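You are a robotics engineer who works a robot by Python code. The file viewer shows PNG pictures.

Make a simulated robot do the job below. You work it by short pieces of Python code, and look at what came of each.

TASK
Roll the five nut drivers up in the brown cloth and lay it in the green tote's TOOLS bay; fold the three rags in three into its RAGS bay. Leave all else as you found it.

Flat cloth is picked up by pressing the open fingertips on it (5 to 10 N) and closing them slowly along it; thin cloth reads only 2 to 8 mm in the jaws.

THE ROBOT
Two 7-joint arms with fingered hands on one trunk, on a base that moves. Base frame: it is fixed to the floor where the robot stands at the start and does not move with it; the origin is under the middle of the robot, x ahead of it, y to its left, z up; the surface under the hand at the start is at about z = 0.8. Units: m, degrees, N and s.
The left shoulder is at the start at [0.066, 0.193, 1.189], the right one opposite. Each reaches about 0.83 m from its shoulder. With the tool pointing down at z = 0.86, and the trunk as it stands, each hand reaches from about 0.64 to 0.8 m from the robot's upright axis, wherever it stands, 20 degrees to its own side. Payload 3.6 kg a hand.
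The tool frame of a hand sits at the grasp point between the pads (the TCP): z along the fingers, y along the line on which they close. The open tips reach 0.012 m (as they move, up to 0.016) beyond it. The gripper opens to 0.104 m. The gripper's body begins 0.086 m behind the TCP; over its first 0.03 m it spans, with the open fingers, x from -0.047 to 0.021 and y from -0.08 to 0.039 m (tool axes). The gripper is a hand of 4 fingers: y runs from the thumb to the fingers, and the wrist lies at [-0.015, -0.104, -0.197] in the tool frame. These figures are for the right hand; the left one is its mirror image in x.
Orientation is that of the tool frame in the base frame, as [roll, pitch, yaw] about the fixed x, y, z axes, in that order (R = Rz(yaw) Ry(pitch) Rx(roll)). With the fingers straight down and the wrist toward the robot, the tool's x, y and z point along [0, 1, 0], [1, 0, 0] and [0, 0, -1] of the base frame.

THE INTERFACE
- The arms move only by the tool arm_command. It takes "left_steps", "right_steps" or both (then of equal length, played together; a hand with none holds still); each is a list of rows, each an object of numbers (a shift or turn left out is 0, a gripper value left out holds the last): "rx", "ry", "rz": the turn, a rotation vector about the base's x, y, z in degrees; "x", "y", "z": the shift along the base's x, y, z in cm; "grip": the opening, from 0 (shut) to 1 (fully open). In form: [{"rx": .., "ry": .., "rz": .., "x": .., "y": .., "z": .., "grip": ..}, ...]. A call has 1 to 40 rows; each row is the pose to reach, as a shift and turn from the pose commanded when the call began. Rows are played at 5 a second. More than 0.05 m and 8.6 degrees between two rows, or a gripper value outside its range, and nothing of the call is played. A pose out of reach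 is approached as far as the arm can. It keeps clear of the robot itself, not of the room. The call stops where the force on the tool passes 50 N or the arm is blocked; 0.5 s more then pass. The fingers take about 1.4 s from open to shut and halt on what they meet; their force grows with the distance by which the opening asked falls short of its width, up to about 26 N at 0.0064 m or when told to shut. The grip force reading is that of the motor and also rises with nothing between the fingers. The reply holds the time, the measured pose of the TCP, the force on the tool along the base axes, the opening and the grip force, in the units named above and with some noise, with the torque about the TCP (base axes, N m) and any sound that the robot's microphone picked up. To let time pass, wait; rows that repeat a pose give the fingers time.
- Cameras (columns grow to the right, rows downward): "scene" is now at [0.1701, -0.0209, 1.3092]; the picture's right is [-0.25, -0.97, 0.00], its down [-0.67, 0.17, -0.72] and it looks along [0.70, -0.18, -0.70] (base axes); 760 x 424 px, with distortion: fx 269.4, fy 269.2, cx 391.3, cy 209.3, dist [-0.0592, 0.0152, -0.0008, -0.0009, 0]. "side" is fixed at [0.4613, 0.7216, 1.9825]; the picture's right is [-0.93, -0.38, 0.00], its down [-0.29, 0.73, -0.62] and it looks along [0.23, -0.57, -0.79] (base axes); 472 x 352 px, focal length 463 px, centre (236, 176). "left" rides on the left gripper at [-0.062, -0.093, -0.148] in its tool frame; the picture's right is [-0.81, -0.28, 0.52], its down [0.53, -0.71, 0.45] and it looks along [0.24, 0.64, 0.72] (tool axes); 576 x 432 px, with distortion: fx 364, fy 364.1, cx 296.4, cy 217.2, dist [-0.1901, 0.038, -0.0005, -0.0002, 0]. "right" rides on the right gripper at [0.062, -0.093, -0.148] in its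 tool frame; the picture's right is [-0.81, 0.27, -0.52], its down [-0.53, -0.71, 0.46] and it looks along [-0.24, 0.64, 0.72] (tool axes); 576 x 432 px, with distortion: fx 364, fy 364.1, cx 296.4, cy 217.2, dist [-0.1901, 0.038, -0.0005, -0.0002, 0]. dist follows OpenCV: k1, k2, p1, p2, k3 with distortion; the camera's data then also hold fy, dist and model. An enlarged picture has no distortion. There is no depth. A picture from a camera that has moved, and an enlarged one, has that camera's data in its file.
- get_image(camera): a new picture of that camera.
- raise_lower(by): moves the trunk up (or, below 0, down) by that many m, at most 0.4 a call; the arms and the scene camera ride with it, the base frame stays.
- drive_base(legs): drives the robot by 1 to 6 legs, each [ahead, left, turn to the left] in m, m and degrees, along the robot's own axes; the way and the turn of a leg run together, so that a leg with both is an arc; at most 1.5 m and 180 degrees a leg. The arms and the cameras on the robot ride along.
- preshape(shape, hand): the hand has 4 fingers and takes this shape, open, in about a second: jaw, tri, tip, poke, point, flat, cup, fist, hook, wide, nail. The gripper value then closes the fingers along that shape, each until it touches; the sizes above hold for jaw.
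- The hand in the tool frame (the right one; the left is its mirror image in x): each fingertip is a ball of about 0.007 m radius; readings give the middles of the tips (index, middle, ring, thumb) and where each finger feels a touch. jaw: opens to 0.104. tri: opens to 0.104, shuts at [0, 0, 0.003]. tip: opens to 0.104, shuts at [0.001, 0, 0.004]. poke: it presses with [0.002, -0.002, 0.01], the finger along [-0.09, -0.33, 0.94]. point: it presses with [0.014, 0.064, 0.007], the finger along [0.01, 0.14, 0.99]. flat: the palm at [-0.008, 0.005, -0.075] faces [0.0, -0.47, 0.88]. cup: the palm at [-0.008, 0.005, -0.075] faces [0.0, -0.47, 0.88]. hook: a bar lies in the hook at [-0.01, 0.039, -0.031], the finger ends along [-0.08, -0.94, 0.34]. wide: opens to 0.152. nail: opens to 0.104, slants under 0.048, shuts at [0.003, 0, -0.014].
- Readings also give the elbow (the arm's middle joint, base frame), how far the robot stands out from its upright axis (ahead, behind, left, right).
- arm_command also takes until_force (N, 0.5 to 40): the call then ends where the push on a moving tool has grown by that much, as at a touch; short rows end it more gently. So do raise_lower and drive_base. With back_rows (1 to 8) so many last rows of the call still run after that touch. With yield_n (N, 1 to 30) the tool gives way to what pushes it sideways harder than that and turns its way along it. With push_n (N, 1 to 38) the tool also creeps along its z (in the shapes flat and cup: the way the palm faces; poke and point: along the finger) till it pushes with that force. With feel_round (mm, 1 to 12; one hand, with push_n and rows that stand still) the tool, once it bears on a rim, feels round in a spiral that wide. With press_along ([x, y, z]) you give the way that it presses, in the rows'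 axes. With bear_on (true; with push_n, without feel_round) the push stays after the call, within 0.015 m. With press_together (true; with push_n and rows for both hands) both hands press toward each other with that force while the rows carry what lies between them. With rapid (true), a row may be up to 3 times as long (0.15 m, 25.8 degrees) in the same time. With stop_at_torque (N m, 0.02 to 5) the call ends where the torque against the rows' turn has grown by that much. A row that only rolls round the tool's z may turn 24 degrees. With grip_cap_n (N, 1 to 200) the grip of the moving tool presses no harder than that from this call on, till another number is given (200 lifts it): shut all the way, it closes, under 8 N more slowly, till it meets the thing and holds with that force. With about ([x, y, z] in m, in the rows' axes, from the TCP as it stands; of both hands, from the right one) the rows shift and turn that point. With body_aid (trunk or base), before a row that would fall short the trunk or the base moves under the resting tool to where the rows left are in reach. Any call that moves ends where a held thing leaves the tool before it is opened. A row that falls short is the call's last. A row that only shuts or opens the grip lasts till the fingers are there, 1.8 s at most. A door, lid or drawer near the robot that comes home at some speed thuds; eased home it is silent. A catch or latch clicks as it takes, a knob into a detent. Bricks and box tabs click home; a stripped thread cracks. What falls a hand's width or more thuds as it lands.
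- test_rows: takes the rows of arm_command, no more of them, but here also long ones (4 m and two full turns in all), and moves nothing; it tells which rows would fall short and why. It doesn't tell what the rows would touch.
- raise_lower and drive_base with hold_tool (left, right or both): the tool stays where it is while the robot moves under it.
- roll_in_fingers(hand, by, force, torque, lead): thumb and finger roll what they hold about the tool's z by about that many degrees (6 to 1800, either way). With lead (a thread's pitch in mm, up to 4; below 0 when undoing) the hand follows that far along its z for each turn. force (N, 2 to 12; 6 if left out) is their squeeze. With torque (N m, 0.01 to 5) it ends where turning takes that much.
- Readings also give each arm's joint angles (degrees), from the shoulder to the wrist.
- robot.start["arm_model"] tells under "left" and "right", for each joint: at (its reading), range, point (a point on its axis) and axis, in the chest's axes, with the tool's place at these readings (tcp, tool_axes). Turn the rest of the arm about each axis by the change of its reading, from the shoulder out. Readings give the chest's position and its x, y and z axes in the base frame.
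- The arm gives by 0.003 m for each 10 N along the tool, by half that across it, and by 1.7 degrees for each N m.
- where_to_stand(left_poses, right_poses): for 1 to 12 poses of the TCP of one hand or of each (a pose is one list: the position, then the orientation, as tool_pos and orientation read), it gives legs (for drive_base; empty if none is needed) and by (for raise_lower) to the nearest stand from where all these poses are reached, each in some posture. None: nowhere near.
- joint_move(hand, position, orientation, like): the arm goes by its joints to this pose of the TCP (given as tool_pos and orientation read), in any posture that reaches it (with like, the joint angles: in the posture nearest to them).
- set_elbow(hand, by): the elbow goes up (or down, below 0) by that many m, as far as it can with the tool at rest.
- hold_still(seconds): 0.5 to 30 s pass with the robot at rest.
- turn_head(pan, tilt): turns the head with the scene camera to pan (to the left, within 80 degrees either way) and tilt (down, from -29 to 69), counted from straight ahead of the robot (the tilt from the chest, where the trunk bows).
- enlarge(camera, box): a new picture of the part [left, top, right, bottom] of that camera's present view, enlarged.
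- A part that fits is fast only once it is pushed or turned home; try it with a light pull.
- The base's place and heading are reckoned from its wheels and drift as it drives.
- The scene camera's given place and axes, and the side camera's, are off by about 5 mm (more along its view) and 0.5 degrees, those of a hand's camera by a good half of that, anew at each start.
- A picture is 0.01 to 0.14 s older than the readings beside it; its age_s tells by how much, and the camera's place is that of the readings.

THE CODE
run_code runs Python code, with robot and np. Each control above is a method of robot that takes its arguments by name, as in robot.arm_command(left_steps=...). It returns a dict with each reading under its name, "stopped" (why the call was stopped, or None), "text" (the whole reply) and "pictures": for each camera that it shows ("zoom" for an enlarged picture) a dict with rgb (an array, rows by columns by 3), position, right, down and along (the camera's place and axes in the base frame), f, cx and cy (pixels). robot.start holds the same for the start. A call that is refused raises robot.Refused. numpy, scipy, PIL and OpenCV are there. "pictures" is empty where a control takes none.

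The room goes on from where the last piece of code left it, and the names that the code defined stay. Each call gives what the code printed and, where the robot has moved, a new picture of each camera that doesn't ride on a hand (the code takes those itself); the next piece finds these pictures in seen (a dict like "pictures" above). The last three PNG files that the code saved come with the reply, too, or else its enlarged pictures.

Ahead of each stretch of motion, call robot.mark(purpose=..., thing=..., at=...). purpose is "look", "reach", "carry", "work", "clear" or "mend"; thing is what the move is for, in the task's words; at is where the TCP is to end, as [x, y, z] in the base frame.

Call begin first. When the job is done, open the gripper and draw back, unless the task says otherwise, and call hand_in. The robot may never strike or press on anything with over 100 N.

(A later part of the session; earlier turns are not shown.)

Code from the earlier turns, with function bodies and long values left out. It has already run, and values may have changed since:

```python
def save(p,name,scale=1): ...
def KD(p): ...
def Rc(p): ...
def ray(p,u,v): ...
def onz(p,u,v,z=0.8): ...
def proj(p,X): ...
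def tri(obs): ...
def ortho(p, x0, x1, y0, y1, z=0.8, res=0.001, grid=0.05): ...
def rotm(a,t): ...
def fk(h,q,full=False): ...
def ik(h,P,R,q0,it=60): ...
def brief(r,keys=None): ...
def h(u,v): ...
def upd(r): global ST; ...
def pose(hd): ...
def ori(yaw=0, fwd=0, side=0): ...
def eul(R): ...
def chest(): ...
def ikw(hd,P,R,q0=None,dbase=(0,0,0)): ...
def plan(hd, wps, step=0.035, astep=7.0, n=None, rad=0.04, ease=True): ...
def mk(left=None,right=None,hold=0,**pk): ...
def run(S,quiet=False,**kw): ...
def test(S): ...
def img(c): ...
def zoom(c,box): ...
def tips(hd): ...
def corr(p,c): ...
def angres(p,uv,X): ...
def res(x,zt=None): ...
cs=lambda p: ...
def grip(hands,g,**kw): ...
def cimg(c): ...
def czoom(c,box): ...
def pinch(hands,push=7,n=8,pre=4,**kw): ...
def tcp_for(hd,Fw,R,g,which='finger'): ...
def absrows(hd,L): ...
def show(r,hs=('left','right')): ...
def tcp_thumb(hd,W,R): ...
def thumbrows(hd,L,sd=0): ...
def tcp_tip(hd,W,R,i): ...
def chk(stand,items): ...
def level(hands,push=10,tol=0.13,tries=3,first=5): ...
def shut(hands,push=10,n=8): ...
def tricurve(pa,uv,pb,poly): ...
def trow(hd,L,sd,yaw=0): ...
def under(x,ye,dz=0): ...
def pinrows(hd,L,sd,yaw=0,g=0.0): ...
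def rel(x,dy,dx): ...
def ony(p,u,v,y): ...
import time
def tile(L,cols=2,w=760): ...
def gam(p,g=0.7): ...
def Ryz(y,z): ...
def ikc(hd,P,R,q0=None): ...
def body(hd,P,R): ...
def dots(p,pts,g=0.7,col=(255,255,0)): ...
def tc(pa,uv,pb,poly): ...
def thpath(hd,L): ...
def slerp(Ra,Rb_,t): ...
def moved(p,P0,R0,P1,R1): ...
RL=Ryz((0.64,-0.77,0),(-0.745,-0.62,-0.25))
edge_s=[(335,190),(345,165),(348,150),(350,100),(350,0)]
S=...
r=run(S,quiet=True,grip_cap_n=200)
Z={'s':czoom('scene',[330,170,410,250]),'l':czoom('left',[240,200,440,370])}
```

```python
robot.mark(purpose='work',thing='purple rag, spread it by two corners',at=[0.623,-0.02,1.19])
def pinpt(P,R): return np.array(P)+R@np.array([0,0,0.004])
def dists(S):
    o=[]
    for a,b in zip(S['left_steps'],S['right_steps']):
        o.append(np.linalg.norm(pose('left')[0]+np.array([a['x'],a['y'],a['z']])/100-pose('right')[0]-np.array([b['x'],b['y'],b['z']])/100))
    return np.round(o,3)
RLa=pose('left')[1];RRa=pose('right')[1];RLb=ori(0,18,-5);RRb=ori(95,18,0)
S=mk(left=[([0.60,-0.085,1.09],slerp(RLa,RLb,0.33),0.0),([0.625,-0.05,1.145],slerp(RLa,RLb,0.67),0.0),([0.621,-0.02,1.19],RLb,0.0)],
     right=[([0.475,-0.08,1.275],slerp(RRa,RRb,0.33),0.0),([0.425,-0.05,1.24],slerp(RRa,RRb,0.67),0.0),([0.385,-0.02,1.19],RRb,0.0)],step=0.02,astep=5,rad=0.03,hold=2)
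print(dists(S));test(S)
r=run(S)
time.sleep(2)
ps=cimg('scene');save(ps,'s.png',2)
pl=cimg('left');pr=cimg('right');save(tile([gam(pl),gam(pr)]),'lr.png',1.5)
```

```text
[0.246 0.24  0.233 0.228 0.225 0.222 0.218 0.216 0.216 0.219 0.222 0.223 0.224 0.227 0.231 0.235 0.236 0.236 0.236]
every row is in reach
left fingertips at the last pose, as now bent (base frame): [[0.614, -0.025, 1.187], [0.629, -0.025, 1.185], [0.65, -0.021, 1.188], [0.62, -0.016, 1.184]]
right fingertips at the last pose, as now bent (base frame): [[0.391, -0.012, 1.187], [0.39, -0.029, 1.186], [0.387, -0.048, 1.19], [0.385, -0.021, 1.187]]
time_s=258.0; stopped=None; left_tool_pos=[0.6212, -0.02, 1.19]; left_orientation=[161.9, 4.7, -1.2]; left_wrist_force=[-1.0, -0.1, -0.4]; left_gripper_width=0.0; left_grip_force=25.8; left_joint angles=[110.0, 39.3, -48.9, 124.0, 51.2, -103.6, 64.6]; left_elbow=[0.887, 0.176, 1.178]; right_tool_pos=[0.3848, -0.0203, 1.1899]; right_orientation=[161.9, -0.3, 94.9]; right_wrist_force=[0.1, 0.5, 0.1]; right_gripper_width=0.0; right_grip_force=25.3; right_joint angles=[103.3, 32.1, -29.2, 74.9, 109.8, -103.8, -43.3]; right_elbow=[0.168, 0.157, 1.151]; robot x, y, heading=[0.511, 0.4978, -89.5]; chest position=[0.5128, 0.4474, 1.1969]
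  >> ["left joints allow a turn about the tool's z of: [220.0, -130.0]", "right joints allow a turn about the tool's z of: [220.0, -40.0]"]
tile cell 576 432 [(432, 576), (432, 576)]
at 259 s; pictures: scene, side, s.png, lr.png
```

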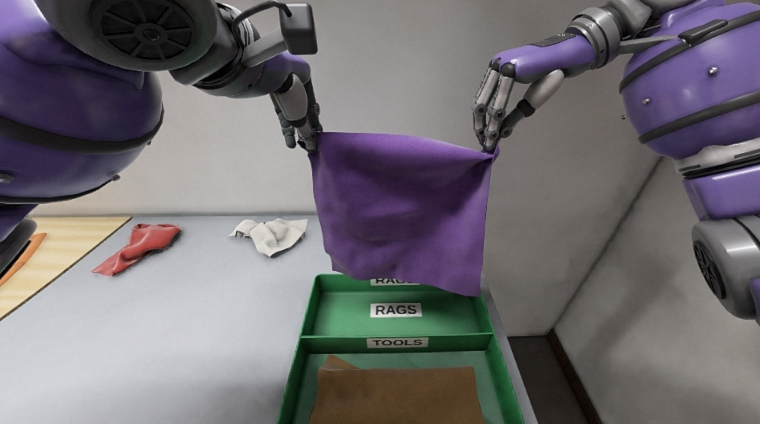

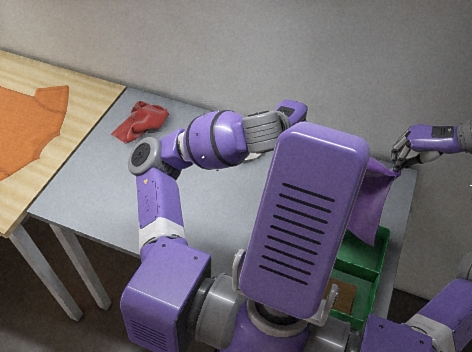

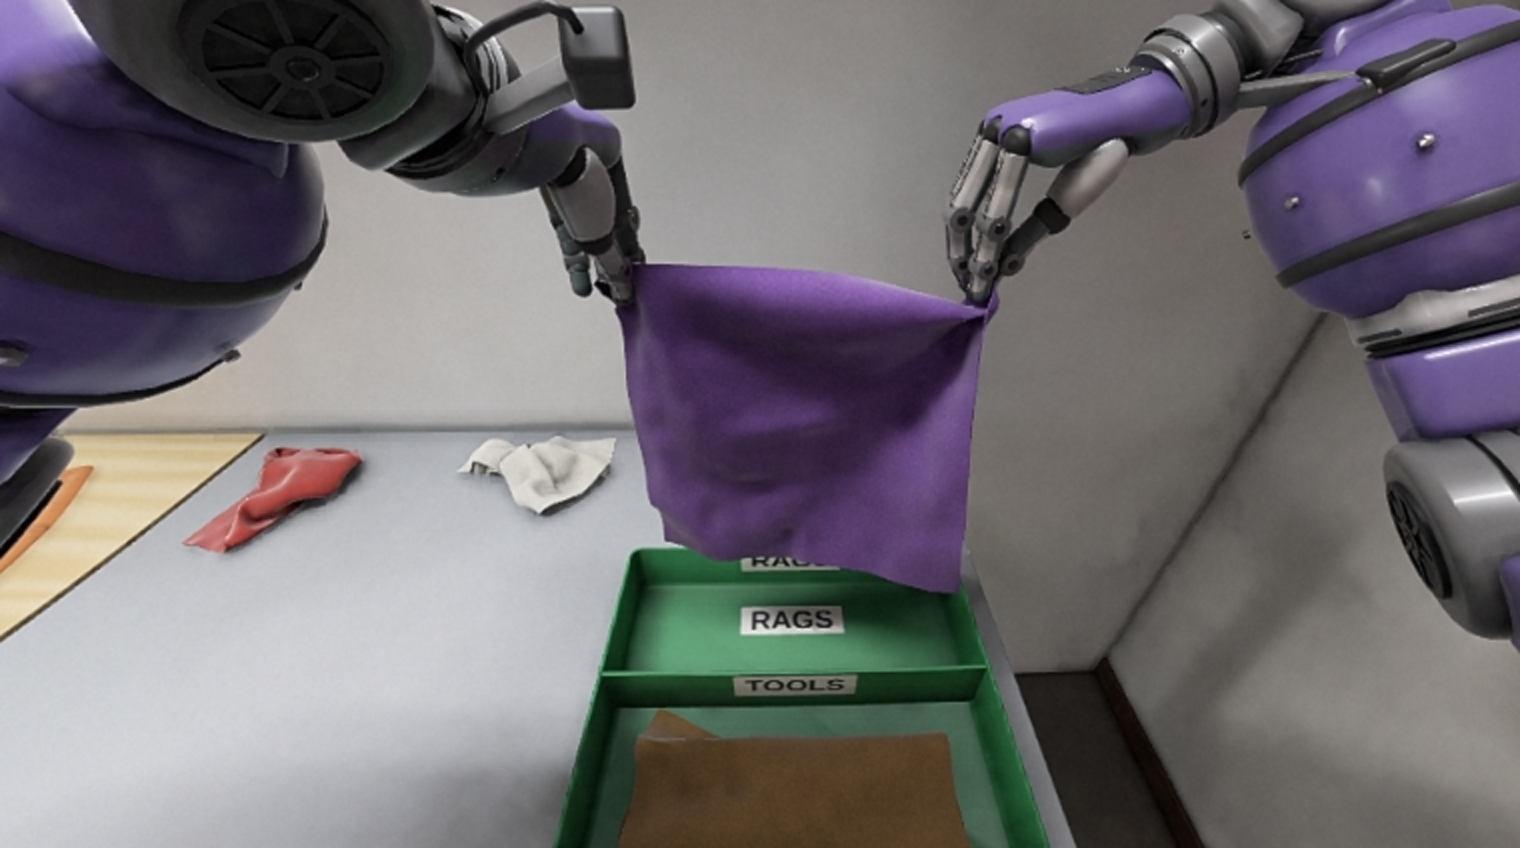

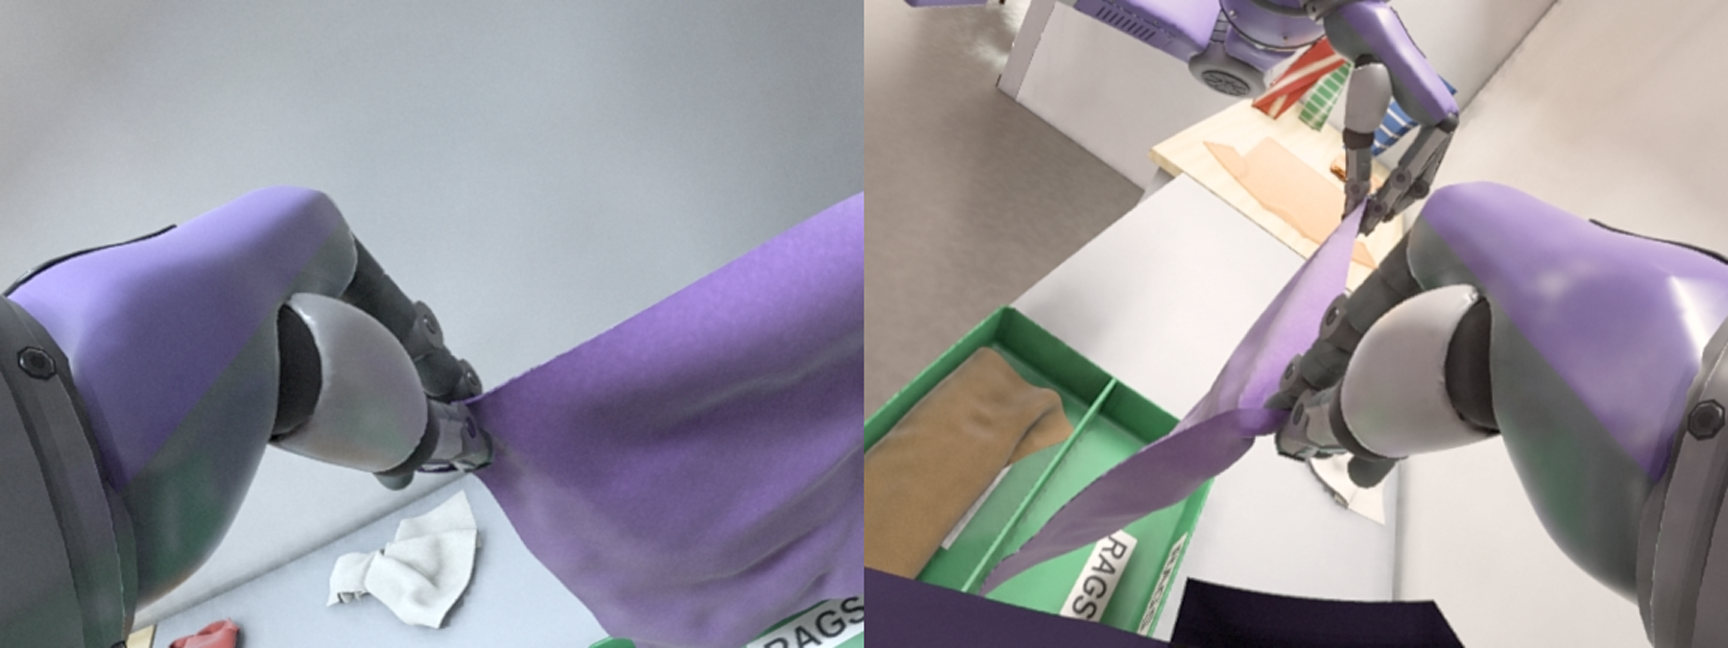

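```python
Z={'s':czoom('scene',[290,115,520,310]),'r':czoom('right',[40,230,320,432]),'side':czoom('side',[340,140,440,260])}
save(gam(Z['s'],0.6),'z.png',2);save(tile([gam(Z['r'],0.6),gam(Z['side'],0.6)]),'z2.png',1.5)
X,e=tri([(ps,958/2,592/2),(pr,(979-864)/1.5,595/1.5)]);print('BR',np.round(X,3),e)
print(np.round(tips('left'),3),np.round(tips('right'),3))
for uv in ((665,542),(720,560),(790,558),(860,572),(920,590)):
    d=ray(ps,uv[0]/2,uv[1]/2);o=np.array(ps['position']);print(uv,[np.round(o+d*(z-o[2])/d[2],3) for z in (0.92,0.93,0.94)])
```

```text
tile cell 576 435 [(435, 576), (352, 472)]
BR [0.375 0.046 0.958] [0.001, 0.001]
[[ 0.614 -0.026  1.187]
 [ 0.632 -0.024  1.185]
 [ 0.649 -0.021  1.188]
 [ 0.62  -0.018  1.184]] [[ 0.391 -0.012  1.187]
 [ 0.391 -0.03   1.187]
 [ 0.386 -0.048  1.189]
 [ 0.384 -0.021  1.186]]
(665, 542) [array([ 0.631, -0.039,  0.92 ]), array([ 0.628, -0.03 ,  0.93 ]), array([ 0.625, -0.021,  0.94 ])]
(720, 560) [array([ 0.575, -0.017,  0.92 ]), array([ 0.574, -0.009,  0.93 ]), array([ 0.572, -0.001,  0.94 ])]
(790, 558) [array([ 0.51, -0.02,  0.92]), array([ 0.51 , -0.011,  0.93 ]), array([ 0.51 , -0.003,  0.94 ])]
(860, 572) [array([ 0.445, -0.003,  0.92 ]), array([0.447, 0.005, 0.93 ]), array([0.449, 0.013, 0.94 ])]
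(920, 590) [array([0.394, 0.017, 0.92 ]), array([0.397, 0.024, 0.93 ]), array([0.4  , 0.032, 0.94 ])]
at 259 s; pictures: z.png, z2.png
```

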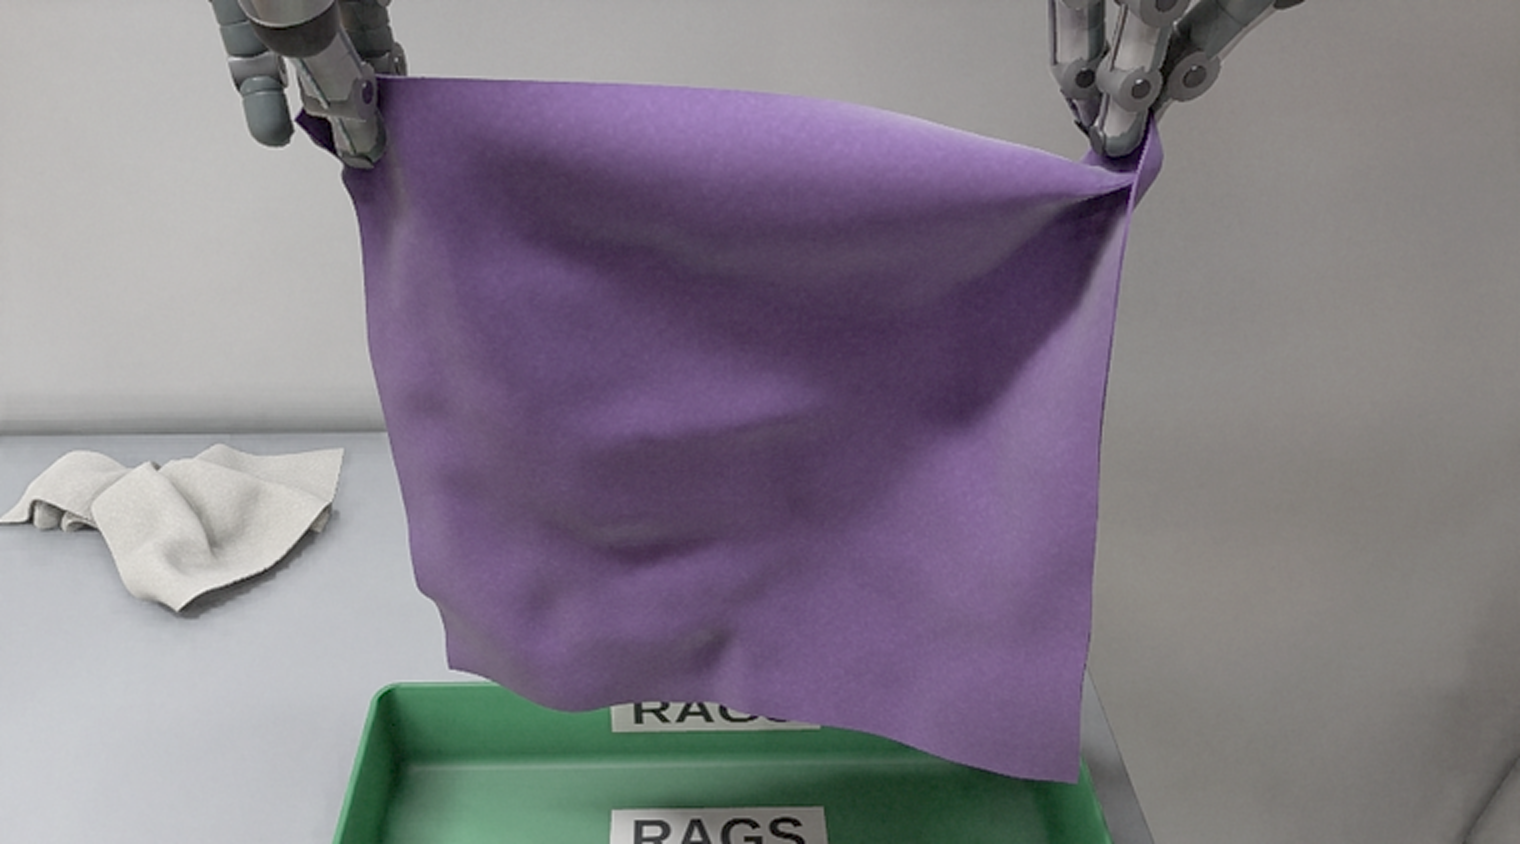

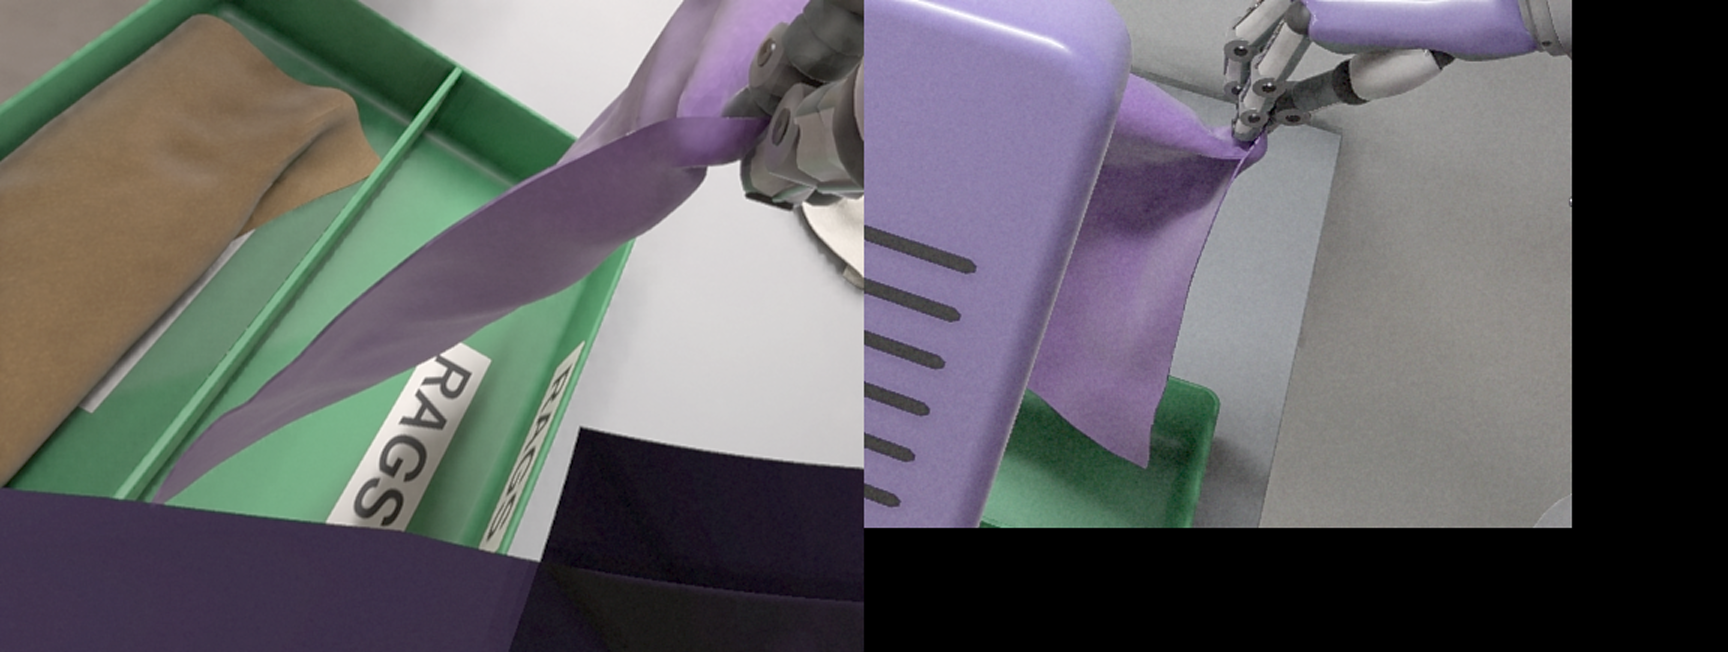

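```python
robot.mark(purpose='work',thing='purple rag, fold in three into the RAGS bay',at=[0.628,-0.02,0.83])
S=mk(left=[([0.628,-0.010,1.095],ori(0,12,-3),0.0)],right=[([0.390,-0.014,1.095],ori(135,3,0),0.0)],step=0.012,astep=4.5,rad=0.02,hold=1)
print(dists(S));test(S)
r=run(S)
time.sleep(2)
def look3(box=[280,190,520,400],name='z.png'):
    global ps,pl,pr,Z
    ps=cimg('scene');pl=cimg('left');pr=cimg('right');Z={'s':czoom('scene',box)}
    save(gam(Z['s'],0.7),name,2);save(tile([gam(pl,0.8),gam(pr,0.8)]),'lr.png',1.5)
look3()
```

```text
[0.236 0.237 0.237 0.237 0.237 0.237 0.237 0.238 0.238 0.238 0.238 0.238 0.238]
every row is in reach
left fingertips at the last pose, as now bent (base frame): [[0.621, -0.016, 1.091], [0.639, -0.013, 1.09], [0.656, -0.011, 1.093], [0.628, -0.007, 1.09]]
right fingertips at the last pose, as now bent (base frame): [[0.389, -0.005, 1.09], [0.4, -0.017, 1.09], [0.41, -0.034, 1.095], [0.391, -0.015, 1.092]]
time_s=261.9; stopped=None; left_tool_pos=[0.6276, -0.01, 1.0948]; left_orientation=[168.1, 2.7, -1.0]; left_wrist_force=[-1.2, 0.0, 0.0]; left_gripper_width=0.0; left_grip_force=26.3; left_joint angles=[99.6, 43.3, -53.6, 128.9, 46.9, -99.8, 66.7]; left_elbow=[0.904, 0.194, 1.133]; right_tool_pos=[0.3902, -0.0141, 1.0949]; right_orientation=[177.1, -0.2, 135.3]; right_wrist_force=[0.9, 0.4, 0.1]; right_gripper_width=0.0; right_grip_force=26.3; right_joint angles=[118.6, 29.0, -73.0, 62.4, 125.2, -110.8, -88.2]; right_elbow=[0.195, 0.142, 1.207]; robot x, y, heading=[0.511, 0.4978, -89.5]; chest position=[0.5126, 0.4472, 1.1964]
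  >> ["left joints allow a turn about the tool's z of: [230.0, -100.0]", "right joints allow a turn about the tool's z of: [280.0, -60.0]"]
tile cell 576 432 [(432, 576), (432, 576)]
at 262 s; pictures: scene, side, z.png, lr.png
```

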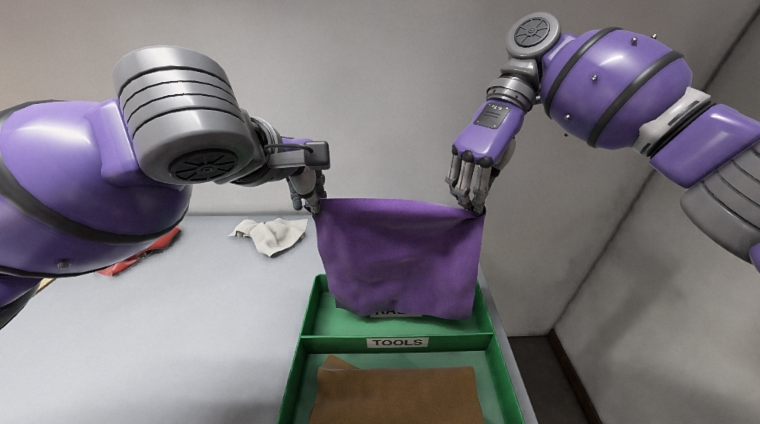

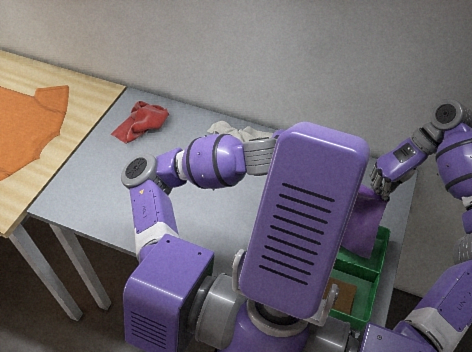

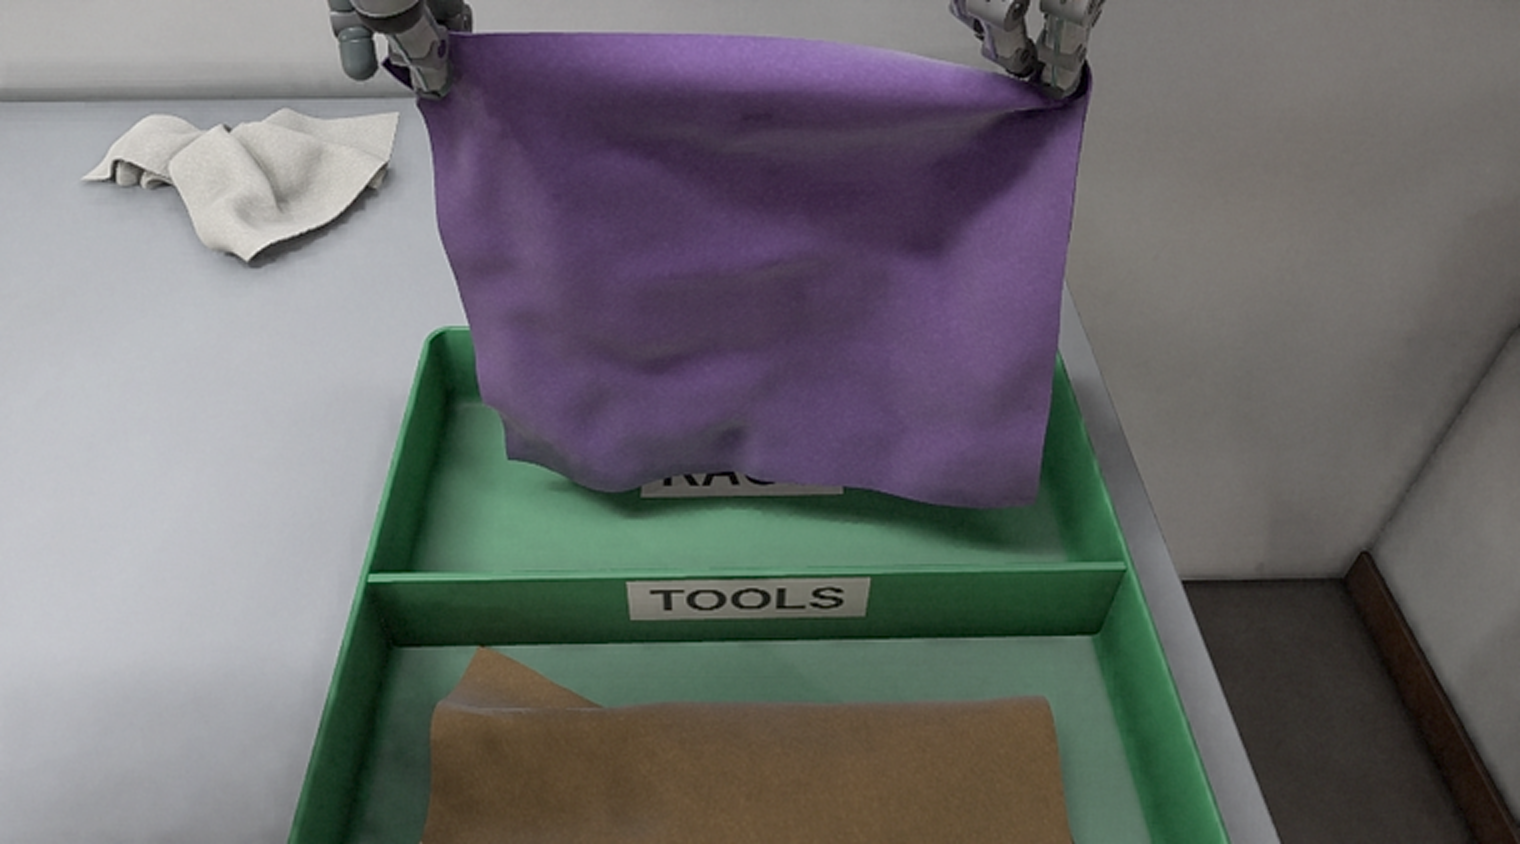

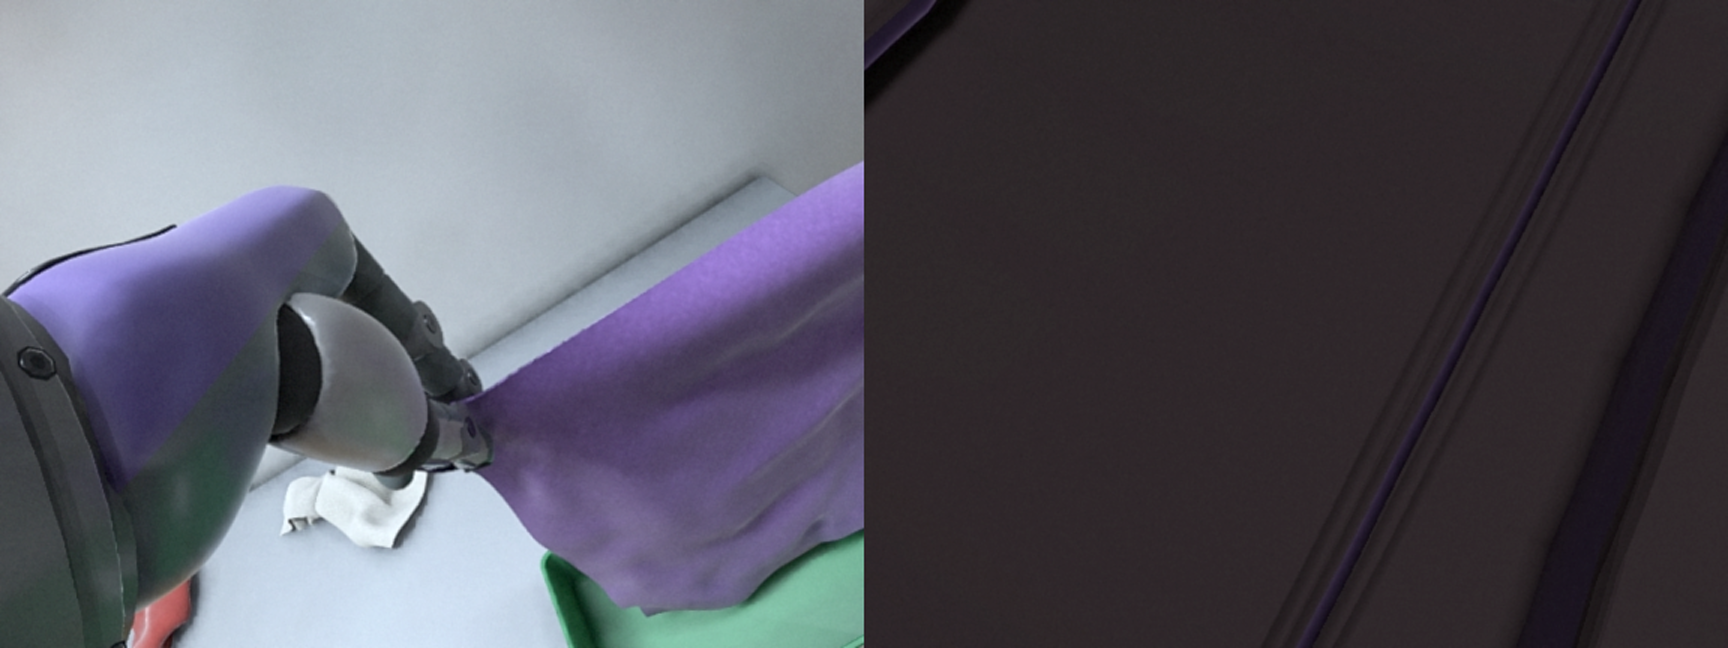

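```python
X,e=tri([(Z['s'],508/2,459/2),(pl,645/1.5,615/1.5)]);print('BL',np.round(X,3),e)
zs=czoom('side',[340,170,420,270]);save(gam(zs,0.6),'z2.png',2)
for uv in ((508,459),(610,491),(745,472),(870,490),(1032,504)):
    d=ray(Z['s'],uv[0]/2,uv[1]/2);o=np.array(Z['s']['position']);print(uv,[np.round(o+d*(z-o[2])/d[2],3) for z in (0.83,0.84,0.85)])
print('shadow',[np.round(onz(Z['s'],u/2,v/2,0.803),3) for u,v in ((630,514),(760,505),(1030,552))])
print('pinch in side',proj(zs,[pinpt(*pose('right')),[0.33,-0.082,0.865],[0.334,0.061,0.865]])*2)
```

```text
BL [ 0.632 -0.017  0.83 ] [0.0001, 0.0001]
(508, 459) [array([ 0.632, -0.017,  0.83 ]), array([ 0.63, -0.01,  0.84]), array([ 0.627, -0.004,  0.85 ])]
(610, 491) [array([0.576, 0.002, 0.83 ]), array([0.574, 0.008, 0.84 ]), array([0.573, 0.014, 0.85 ])]
(745, 472) [array([ 0.505, -0.01 ,  0.83 ]), array([ 0.506, -0.003,  0.84 ]), array([0.506, 0.004, 0.85 ])]
(870, 490) [array([0.441, 0.001, 0.83 ]), array([0.442, 0.007, 0.84 ]), array([0.444, 0.013, 0.85 ])]
(1032, 504) [array([0.358, 0.008, 0.83 ]), array([0.361, 0.015, 0.84 ]), array([0.365, 0.021, 0.85 ])]
shadow [array([ 0.567, -0.002,  0.803]), array([ 0.497, -0.007,  0.803]), array([0.357, 0.019, 0.803])]
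pinch in side [[465.8475 144.6124]
 [512.7867 396.9369]
 [429.9412 694.309 ]]
at 262 s; pictures: z2.png
```

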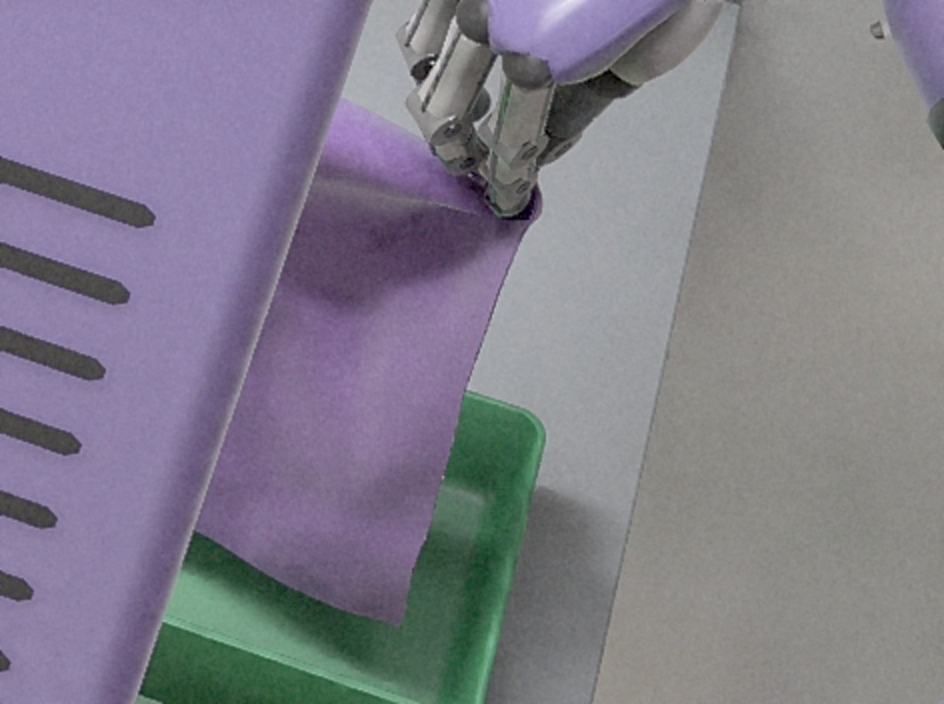

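```python
RLf=ori(0,10,-2);RRf=ori(133,2,0)
def acc(L,xl=0.631,xr=0.393,Rl=None,Rr=None,**k):
    Rl=RLf if Rl is None else Rl;Rr=RRf if Rr is None else Rr
    return mk(left=[([xl,w[0],w[1]],Rl,0.0) for w in L],right=[([xr,w[0]+(w[2] if len(w)>2 else 0),w[1]+(w[3] if len(w)>3 else 0)],Rr,0.0) for w in L],**k)
S=acc([(0.054,1.082,-0.015),(0.050,1.066,-0.015),(0.025,1.052,-0.012),(-0.040,0.987,-0.006)],step=0.010,rad=0.012)
print(len(S['left_steps']));test(S)
r=run(S,quiet=True);show(r)
look3()
```

```text
22
every row is in reach
left fingertips at the last pose, as now bent (base frame): [[0.625, -0.046, 0.983], [0.643, -0.043, 0.982], [0.66, -0.04, 0.986], [0.632, -0.037, 0.982]]
right fingertips at the last pose, as now bent (base frame): [[0.392, -0.036, 0.982], [0.403, -0.05, 0.982], [0.411, -0.066, 0.987], [0.393, -0.046, 0.984]]
left F [-0.8, -0.1, -0.2] T [0.01, -0.01, 0.03] touch None w 0.0 gf 26.5 ori [170.0, 2.1, -0.4] pos [0.6315, -0.04, 0.9867]
right F [0.5, 0.5, 0.4] T [-0.14, -0.02, 0.0] touch None w 0.0 gf 26.2 ori [177.8, 0.1, 132.9] pos [0.3935, -0.0456, 0.987]
tile cell 576 432 [(432, 576), (432, 576)]
at 267 s; pictures: scene, side, z.png, lr.png
```

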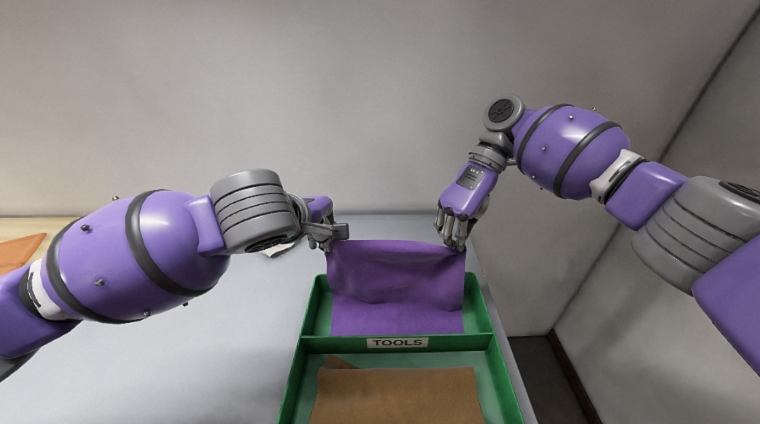

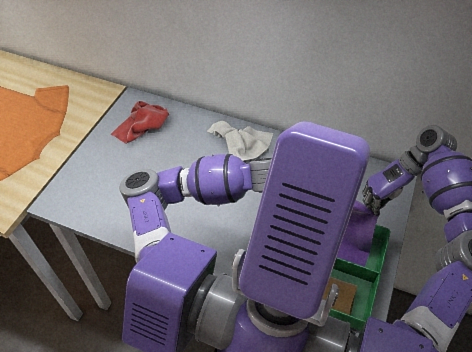

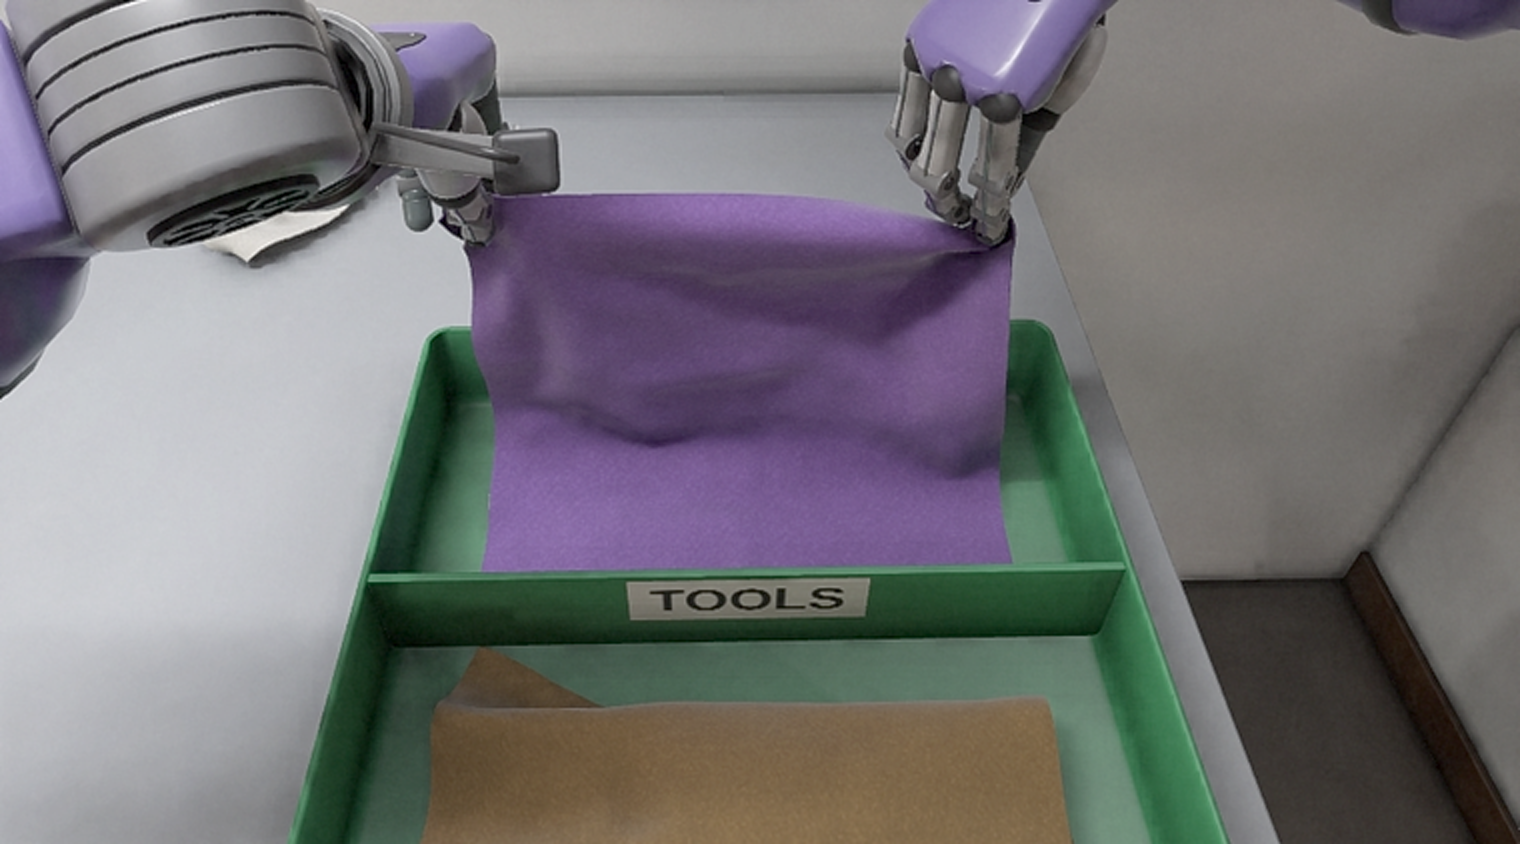

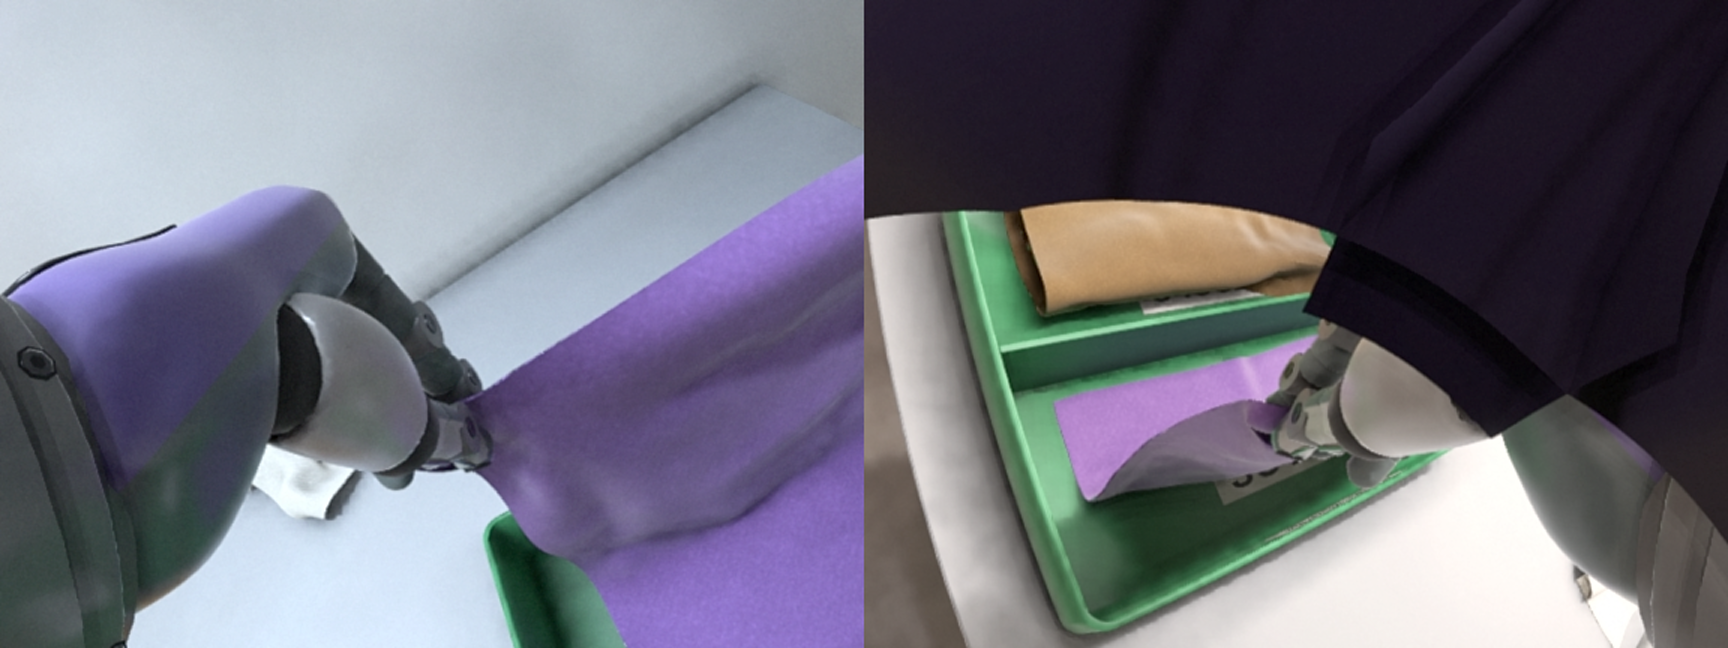

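```python
for nm,uv,z in (('corner',(1056,402),0.806),('edge',(1170,376),0.806),('edge',(1290,345),0.806),('bend',(1090,500),0.815),('divbase',(1100,378),0.803)):
    print(nm,np.round(onz(pr,(uv[0]-864)/1.5,uv[1]/1.5,z),3))
for uv in ((495,430),(650,445),(800,425),(960,478),(485,570),(1012,563)):print(uv,np.round(onz(Z['s'],uv[0]/2,uv[1]/2,0.812),3))
```

```text
corner [0.373 0.047 0.806]
edge [0.452 0.048 0.806]
edge [0.563 0.051 0.806]
bend [ 0.371 -0.017  0.815]
divbase [0.406 0.058 0.803]
(495, 430) [ 0.647 -0.048  0.812]
(650, 445) [ 0.558 -0.038  0.812]
(800, 425) [ 0.473 -0.052  0.812]
(960, 478) [ 0.388 -0.018  0.812]
(485, 570) [0.637 0.034 0.812]
(1012, 563) [0.37  0.03  0.812]
at 267 s; pictures: none, as the robot has not moved
```

```python
S=acc([(-0.044,0.980,-0.018,-0.010),(-0.030,0.963,-0.018,-0.009),(0.040,0.895,-0.014,-0.005)],step=0.010,rad=0.008)
r=run(S,quiet=True);show(r)
look3()
```

```text
left F [-1.4, 0.0, 0.0] T [-0.01, -0.08, 0.06] touch None w 0.0 gf 25.8 ori [169.9, 2.1, -0.4] pos [0.631, 0.0398, 0.8953]
right F [0.6, 0.9, 0.1] T [-0.17, -0.05, -0.01] touch None w 0.0 gf 25.9 ori [178.0, 0.2, 132.9] pos [0.3931, 0.0261, 0.8902]
tile cell 576 432 [(432, 576), (432, 576)]
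at 271 s; pictures: scene, side, z.png, lr.png
```

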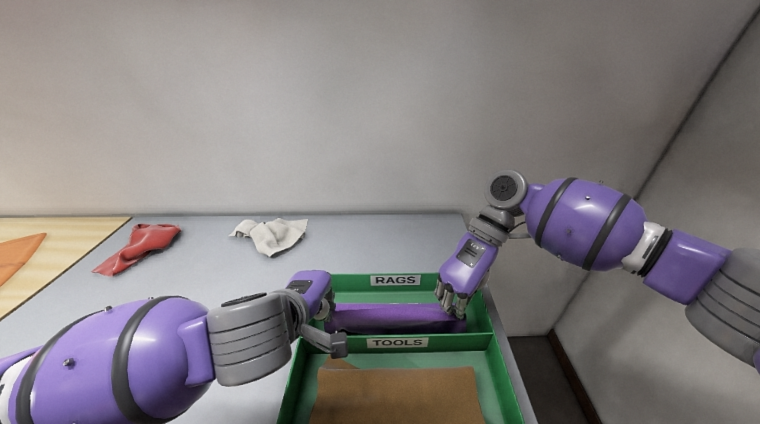

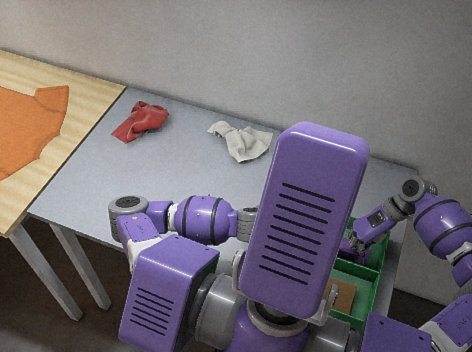

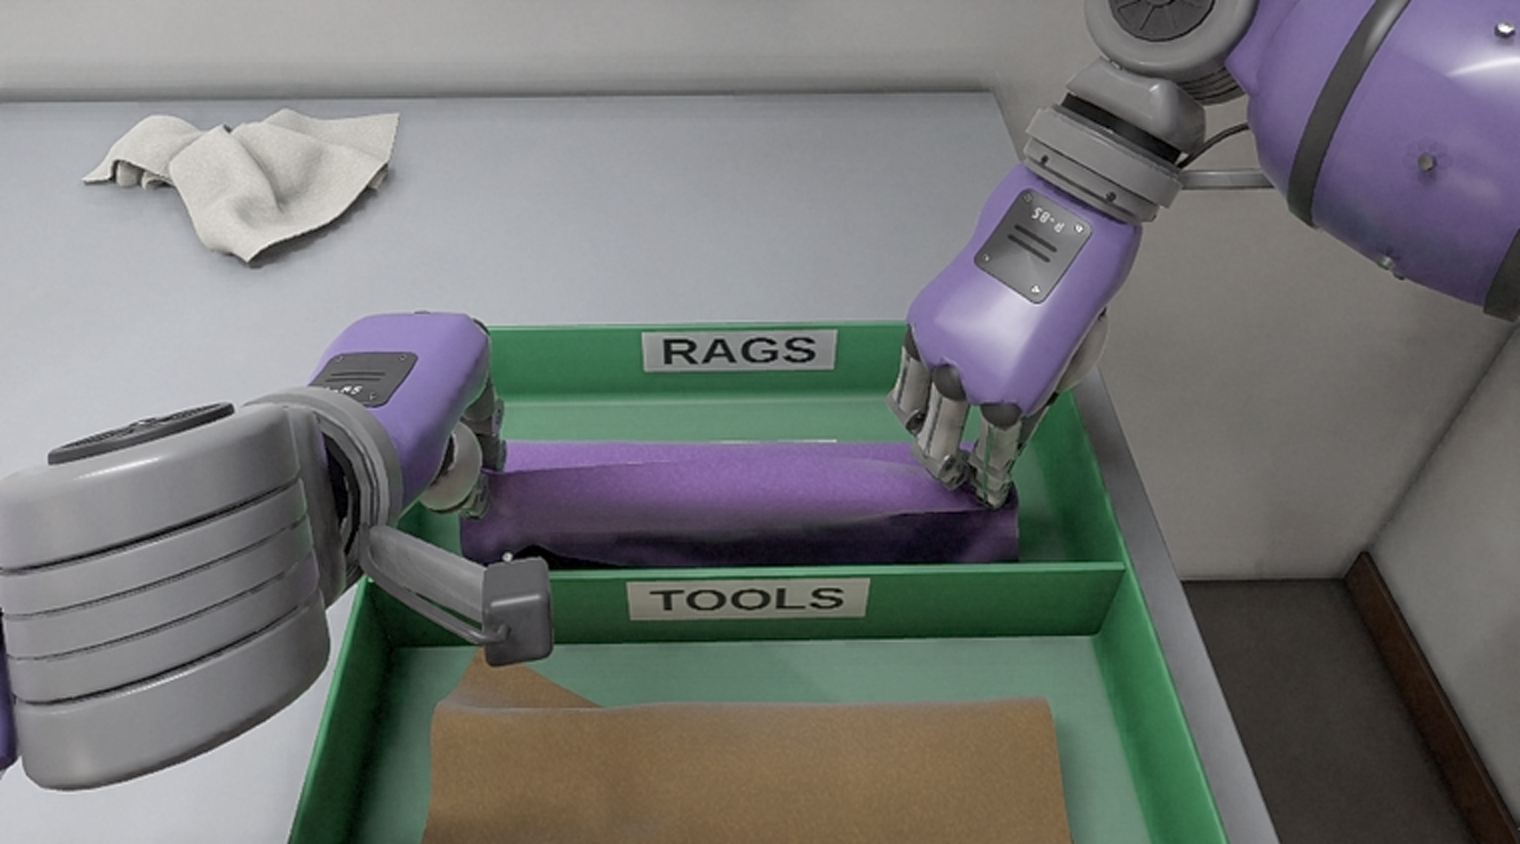

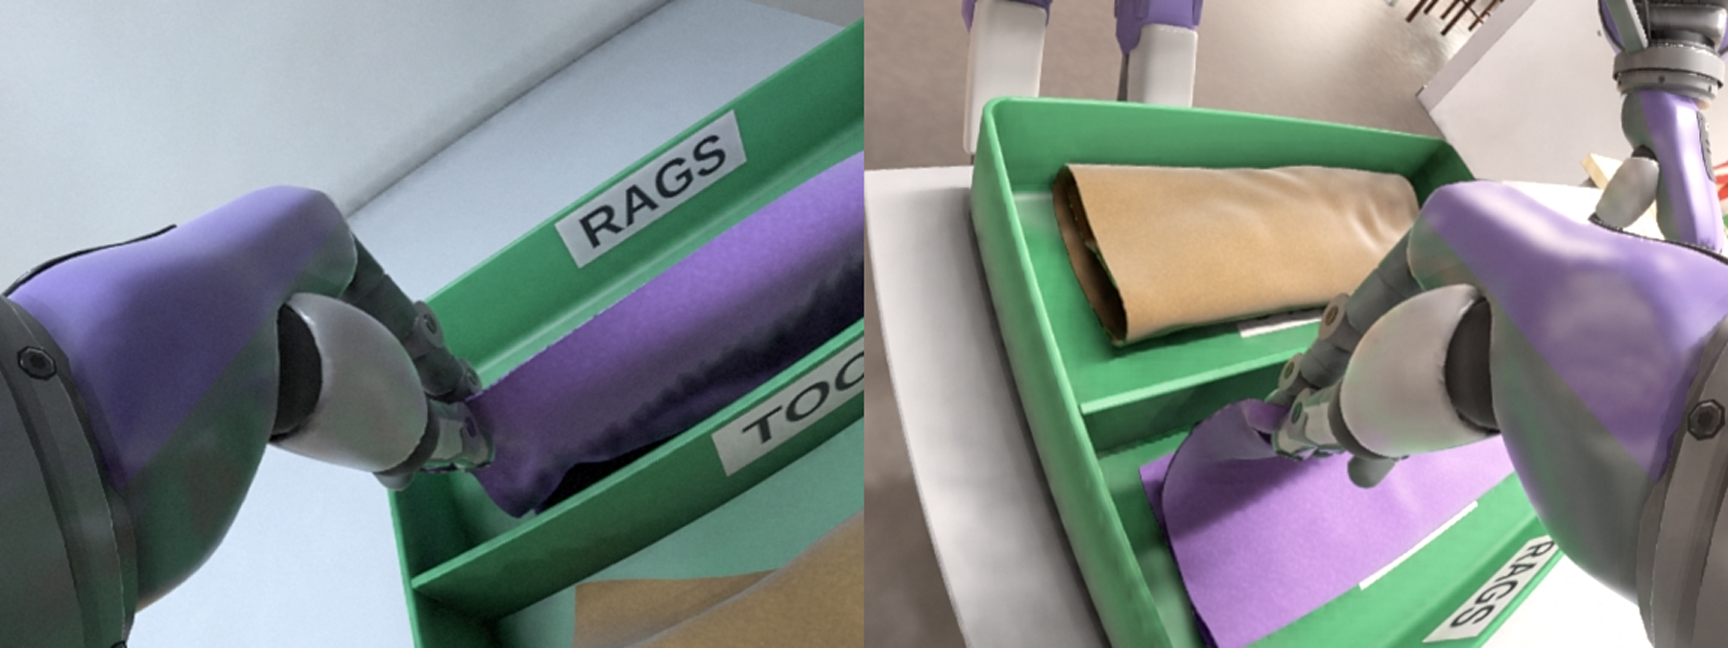

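```python
for uv in ((520,443),(720,443),(910,444)):print('fold',uv,np.round(onz(Z['s'],uv[0]/2,uv[1]/2,0.815),3))
for nm,uv,z in (('corner',(1141,467),0.806),('fold',(1250,640),0.812),('fold',(1480,500),0.812),('bend',(1165,510),0.82)):
    print(nm,np.round(onz(pr,(uv[0]-864)/1.5,uv[1]/1.5,z),3))
S=acc([(0.040,0.885,-0.012,-0.005),(0.022,0.864,-0.014,-0.005),(-0.016,0.836,-0.016,-0.004)],step=0.009,rad=0.008,Rl=ori(0,5,-1))
r=run(S,quiet=True);show(r)
look3()
```

```text
fold (520, 443) [ 0.631 -0.038  0.815]
fold (720, 443) [ 0.519 -0.038  0.815]
fold (910, 444) [ 0.413 -0.037  0.815]
corner [0.372 0.047 0.806]
fold [ 0.385 -0.038  0.812]
fold [ 0.559 -0.042  0.812]
bend [0.369 0.025 0.82 ]
left F [-0.9, -0.3, 0.1] T [0.04, -0.03, 0.03] touch None w 0.0 gf 26.4 ori [175.0, 1.0, 0.1] pos [0.6305, -0.0163, 0.8362]
right F [1.0, 1.0, 0.3] T [-0.19, 0.02, 0.01] touch None w 0.0 gf 26.3 ori [177.9, 0.2, 132.9] pos [0.3928, -0.032, 0.8323]
tile cell 576 432 [(432, 576), (432, 576)]
at 273 s; pictures: scene, side, z.png, lr.png
```

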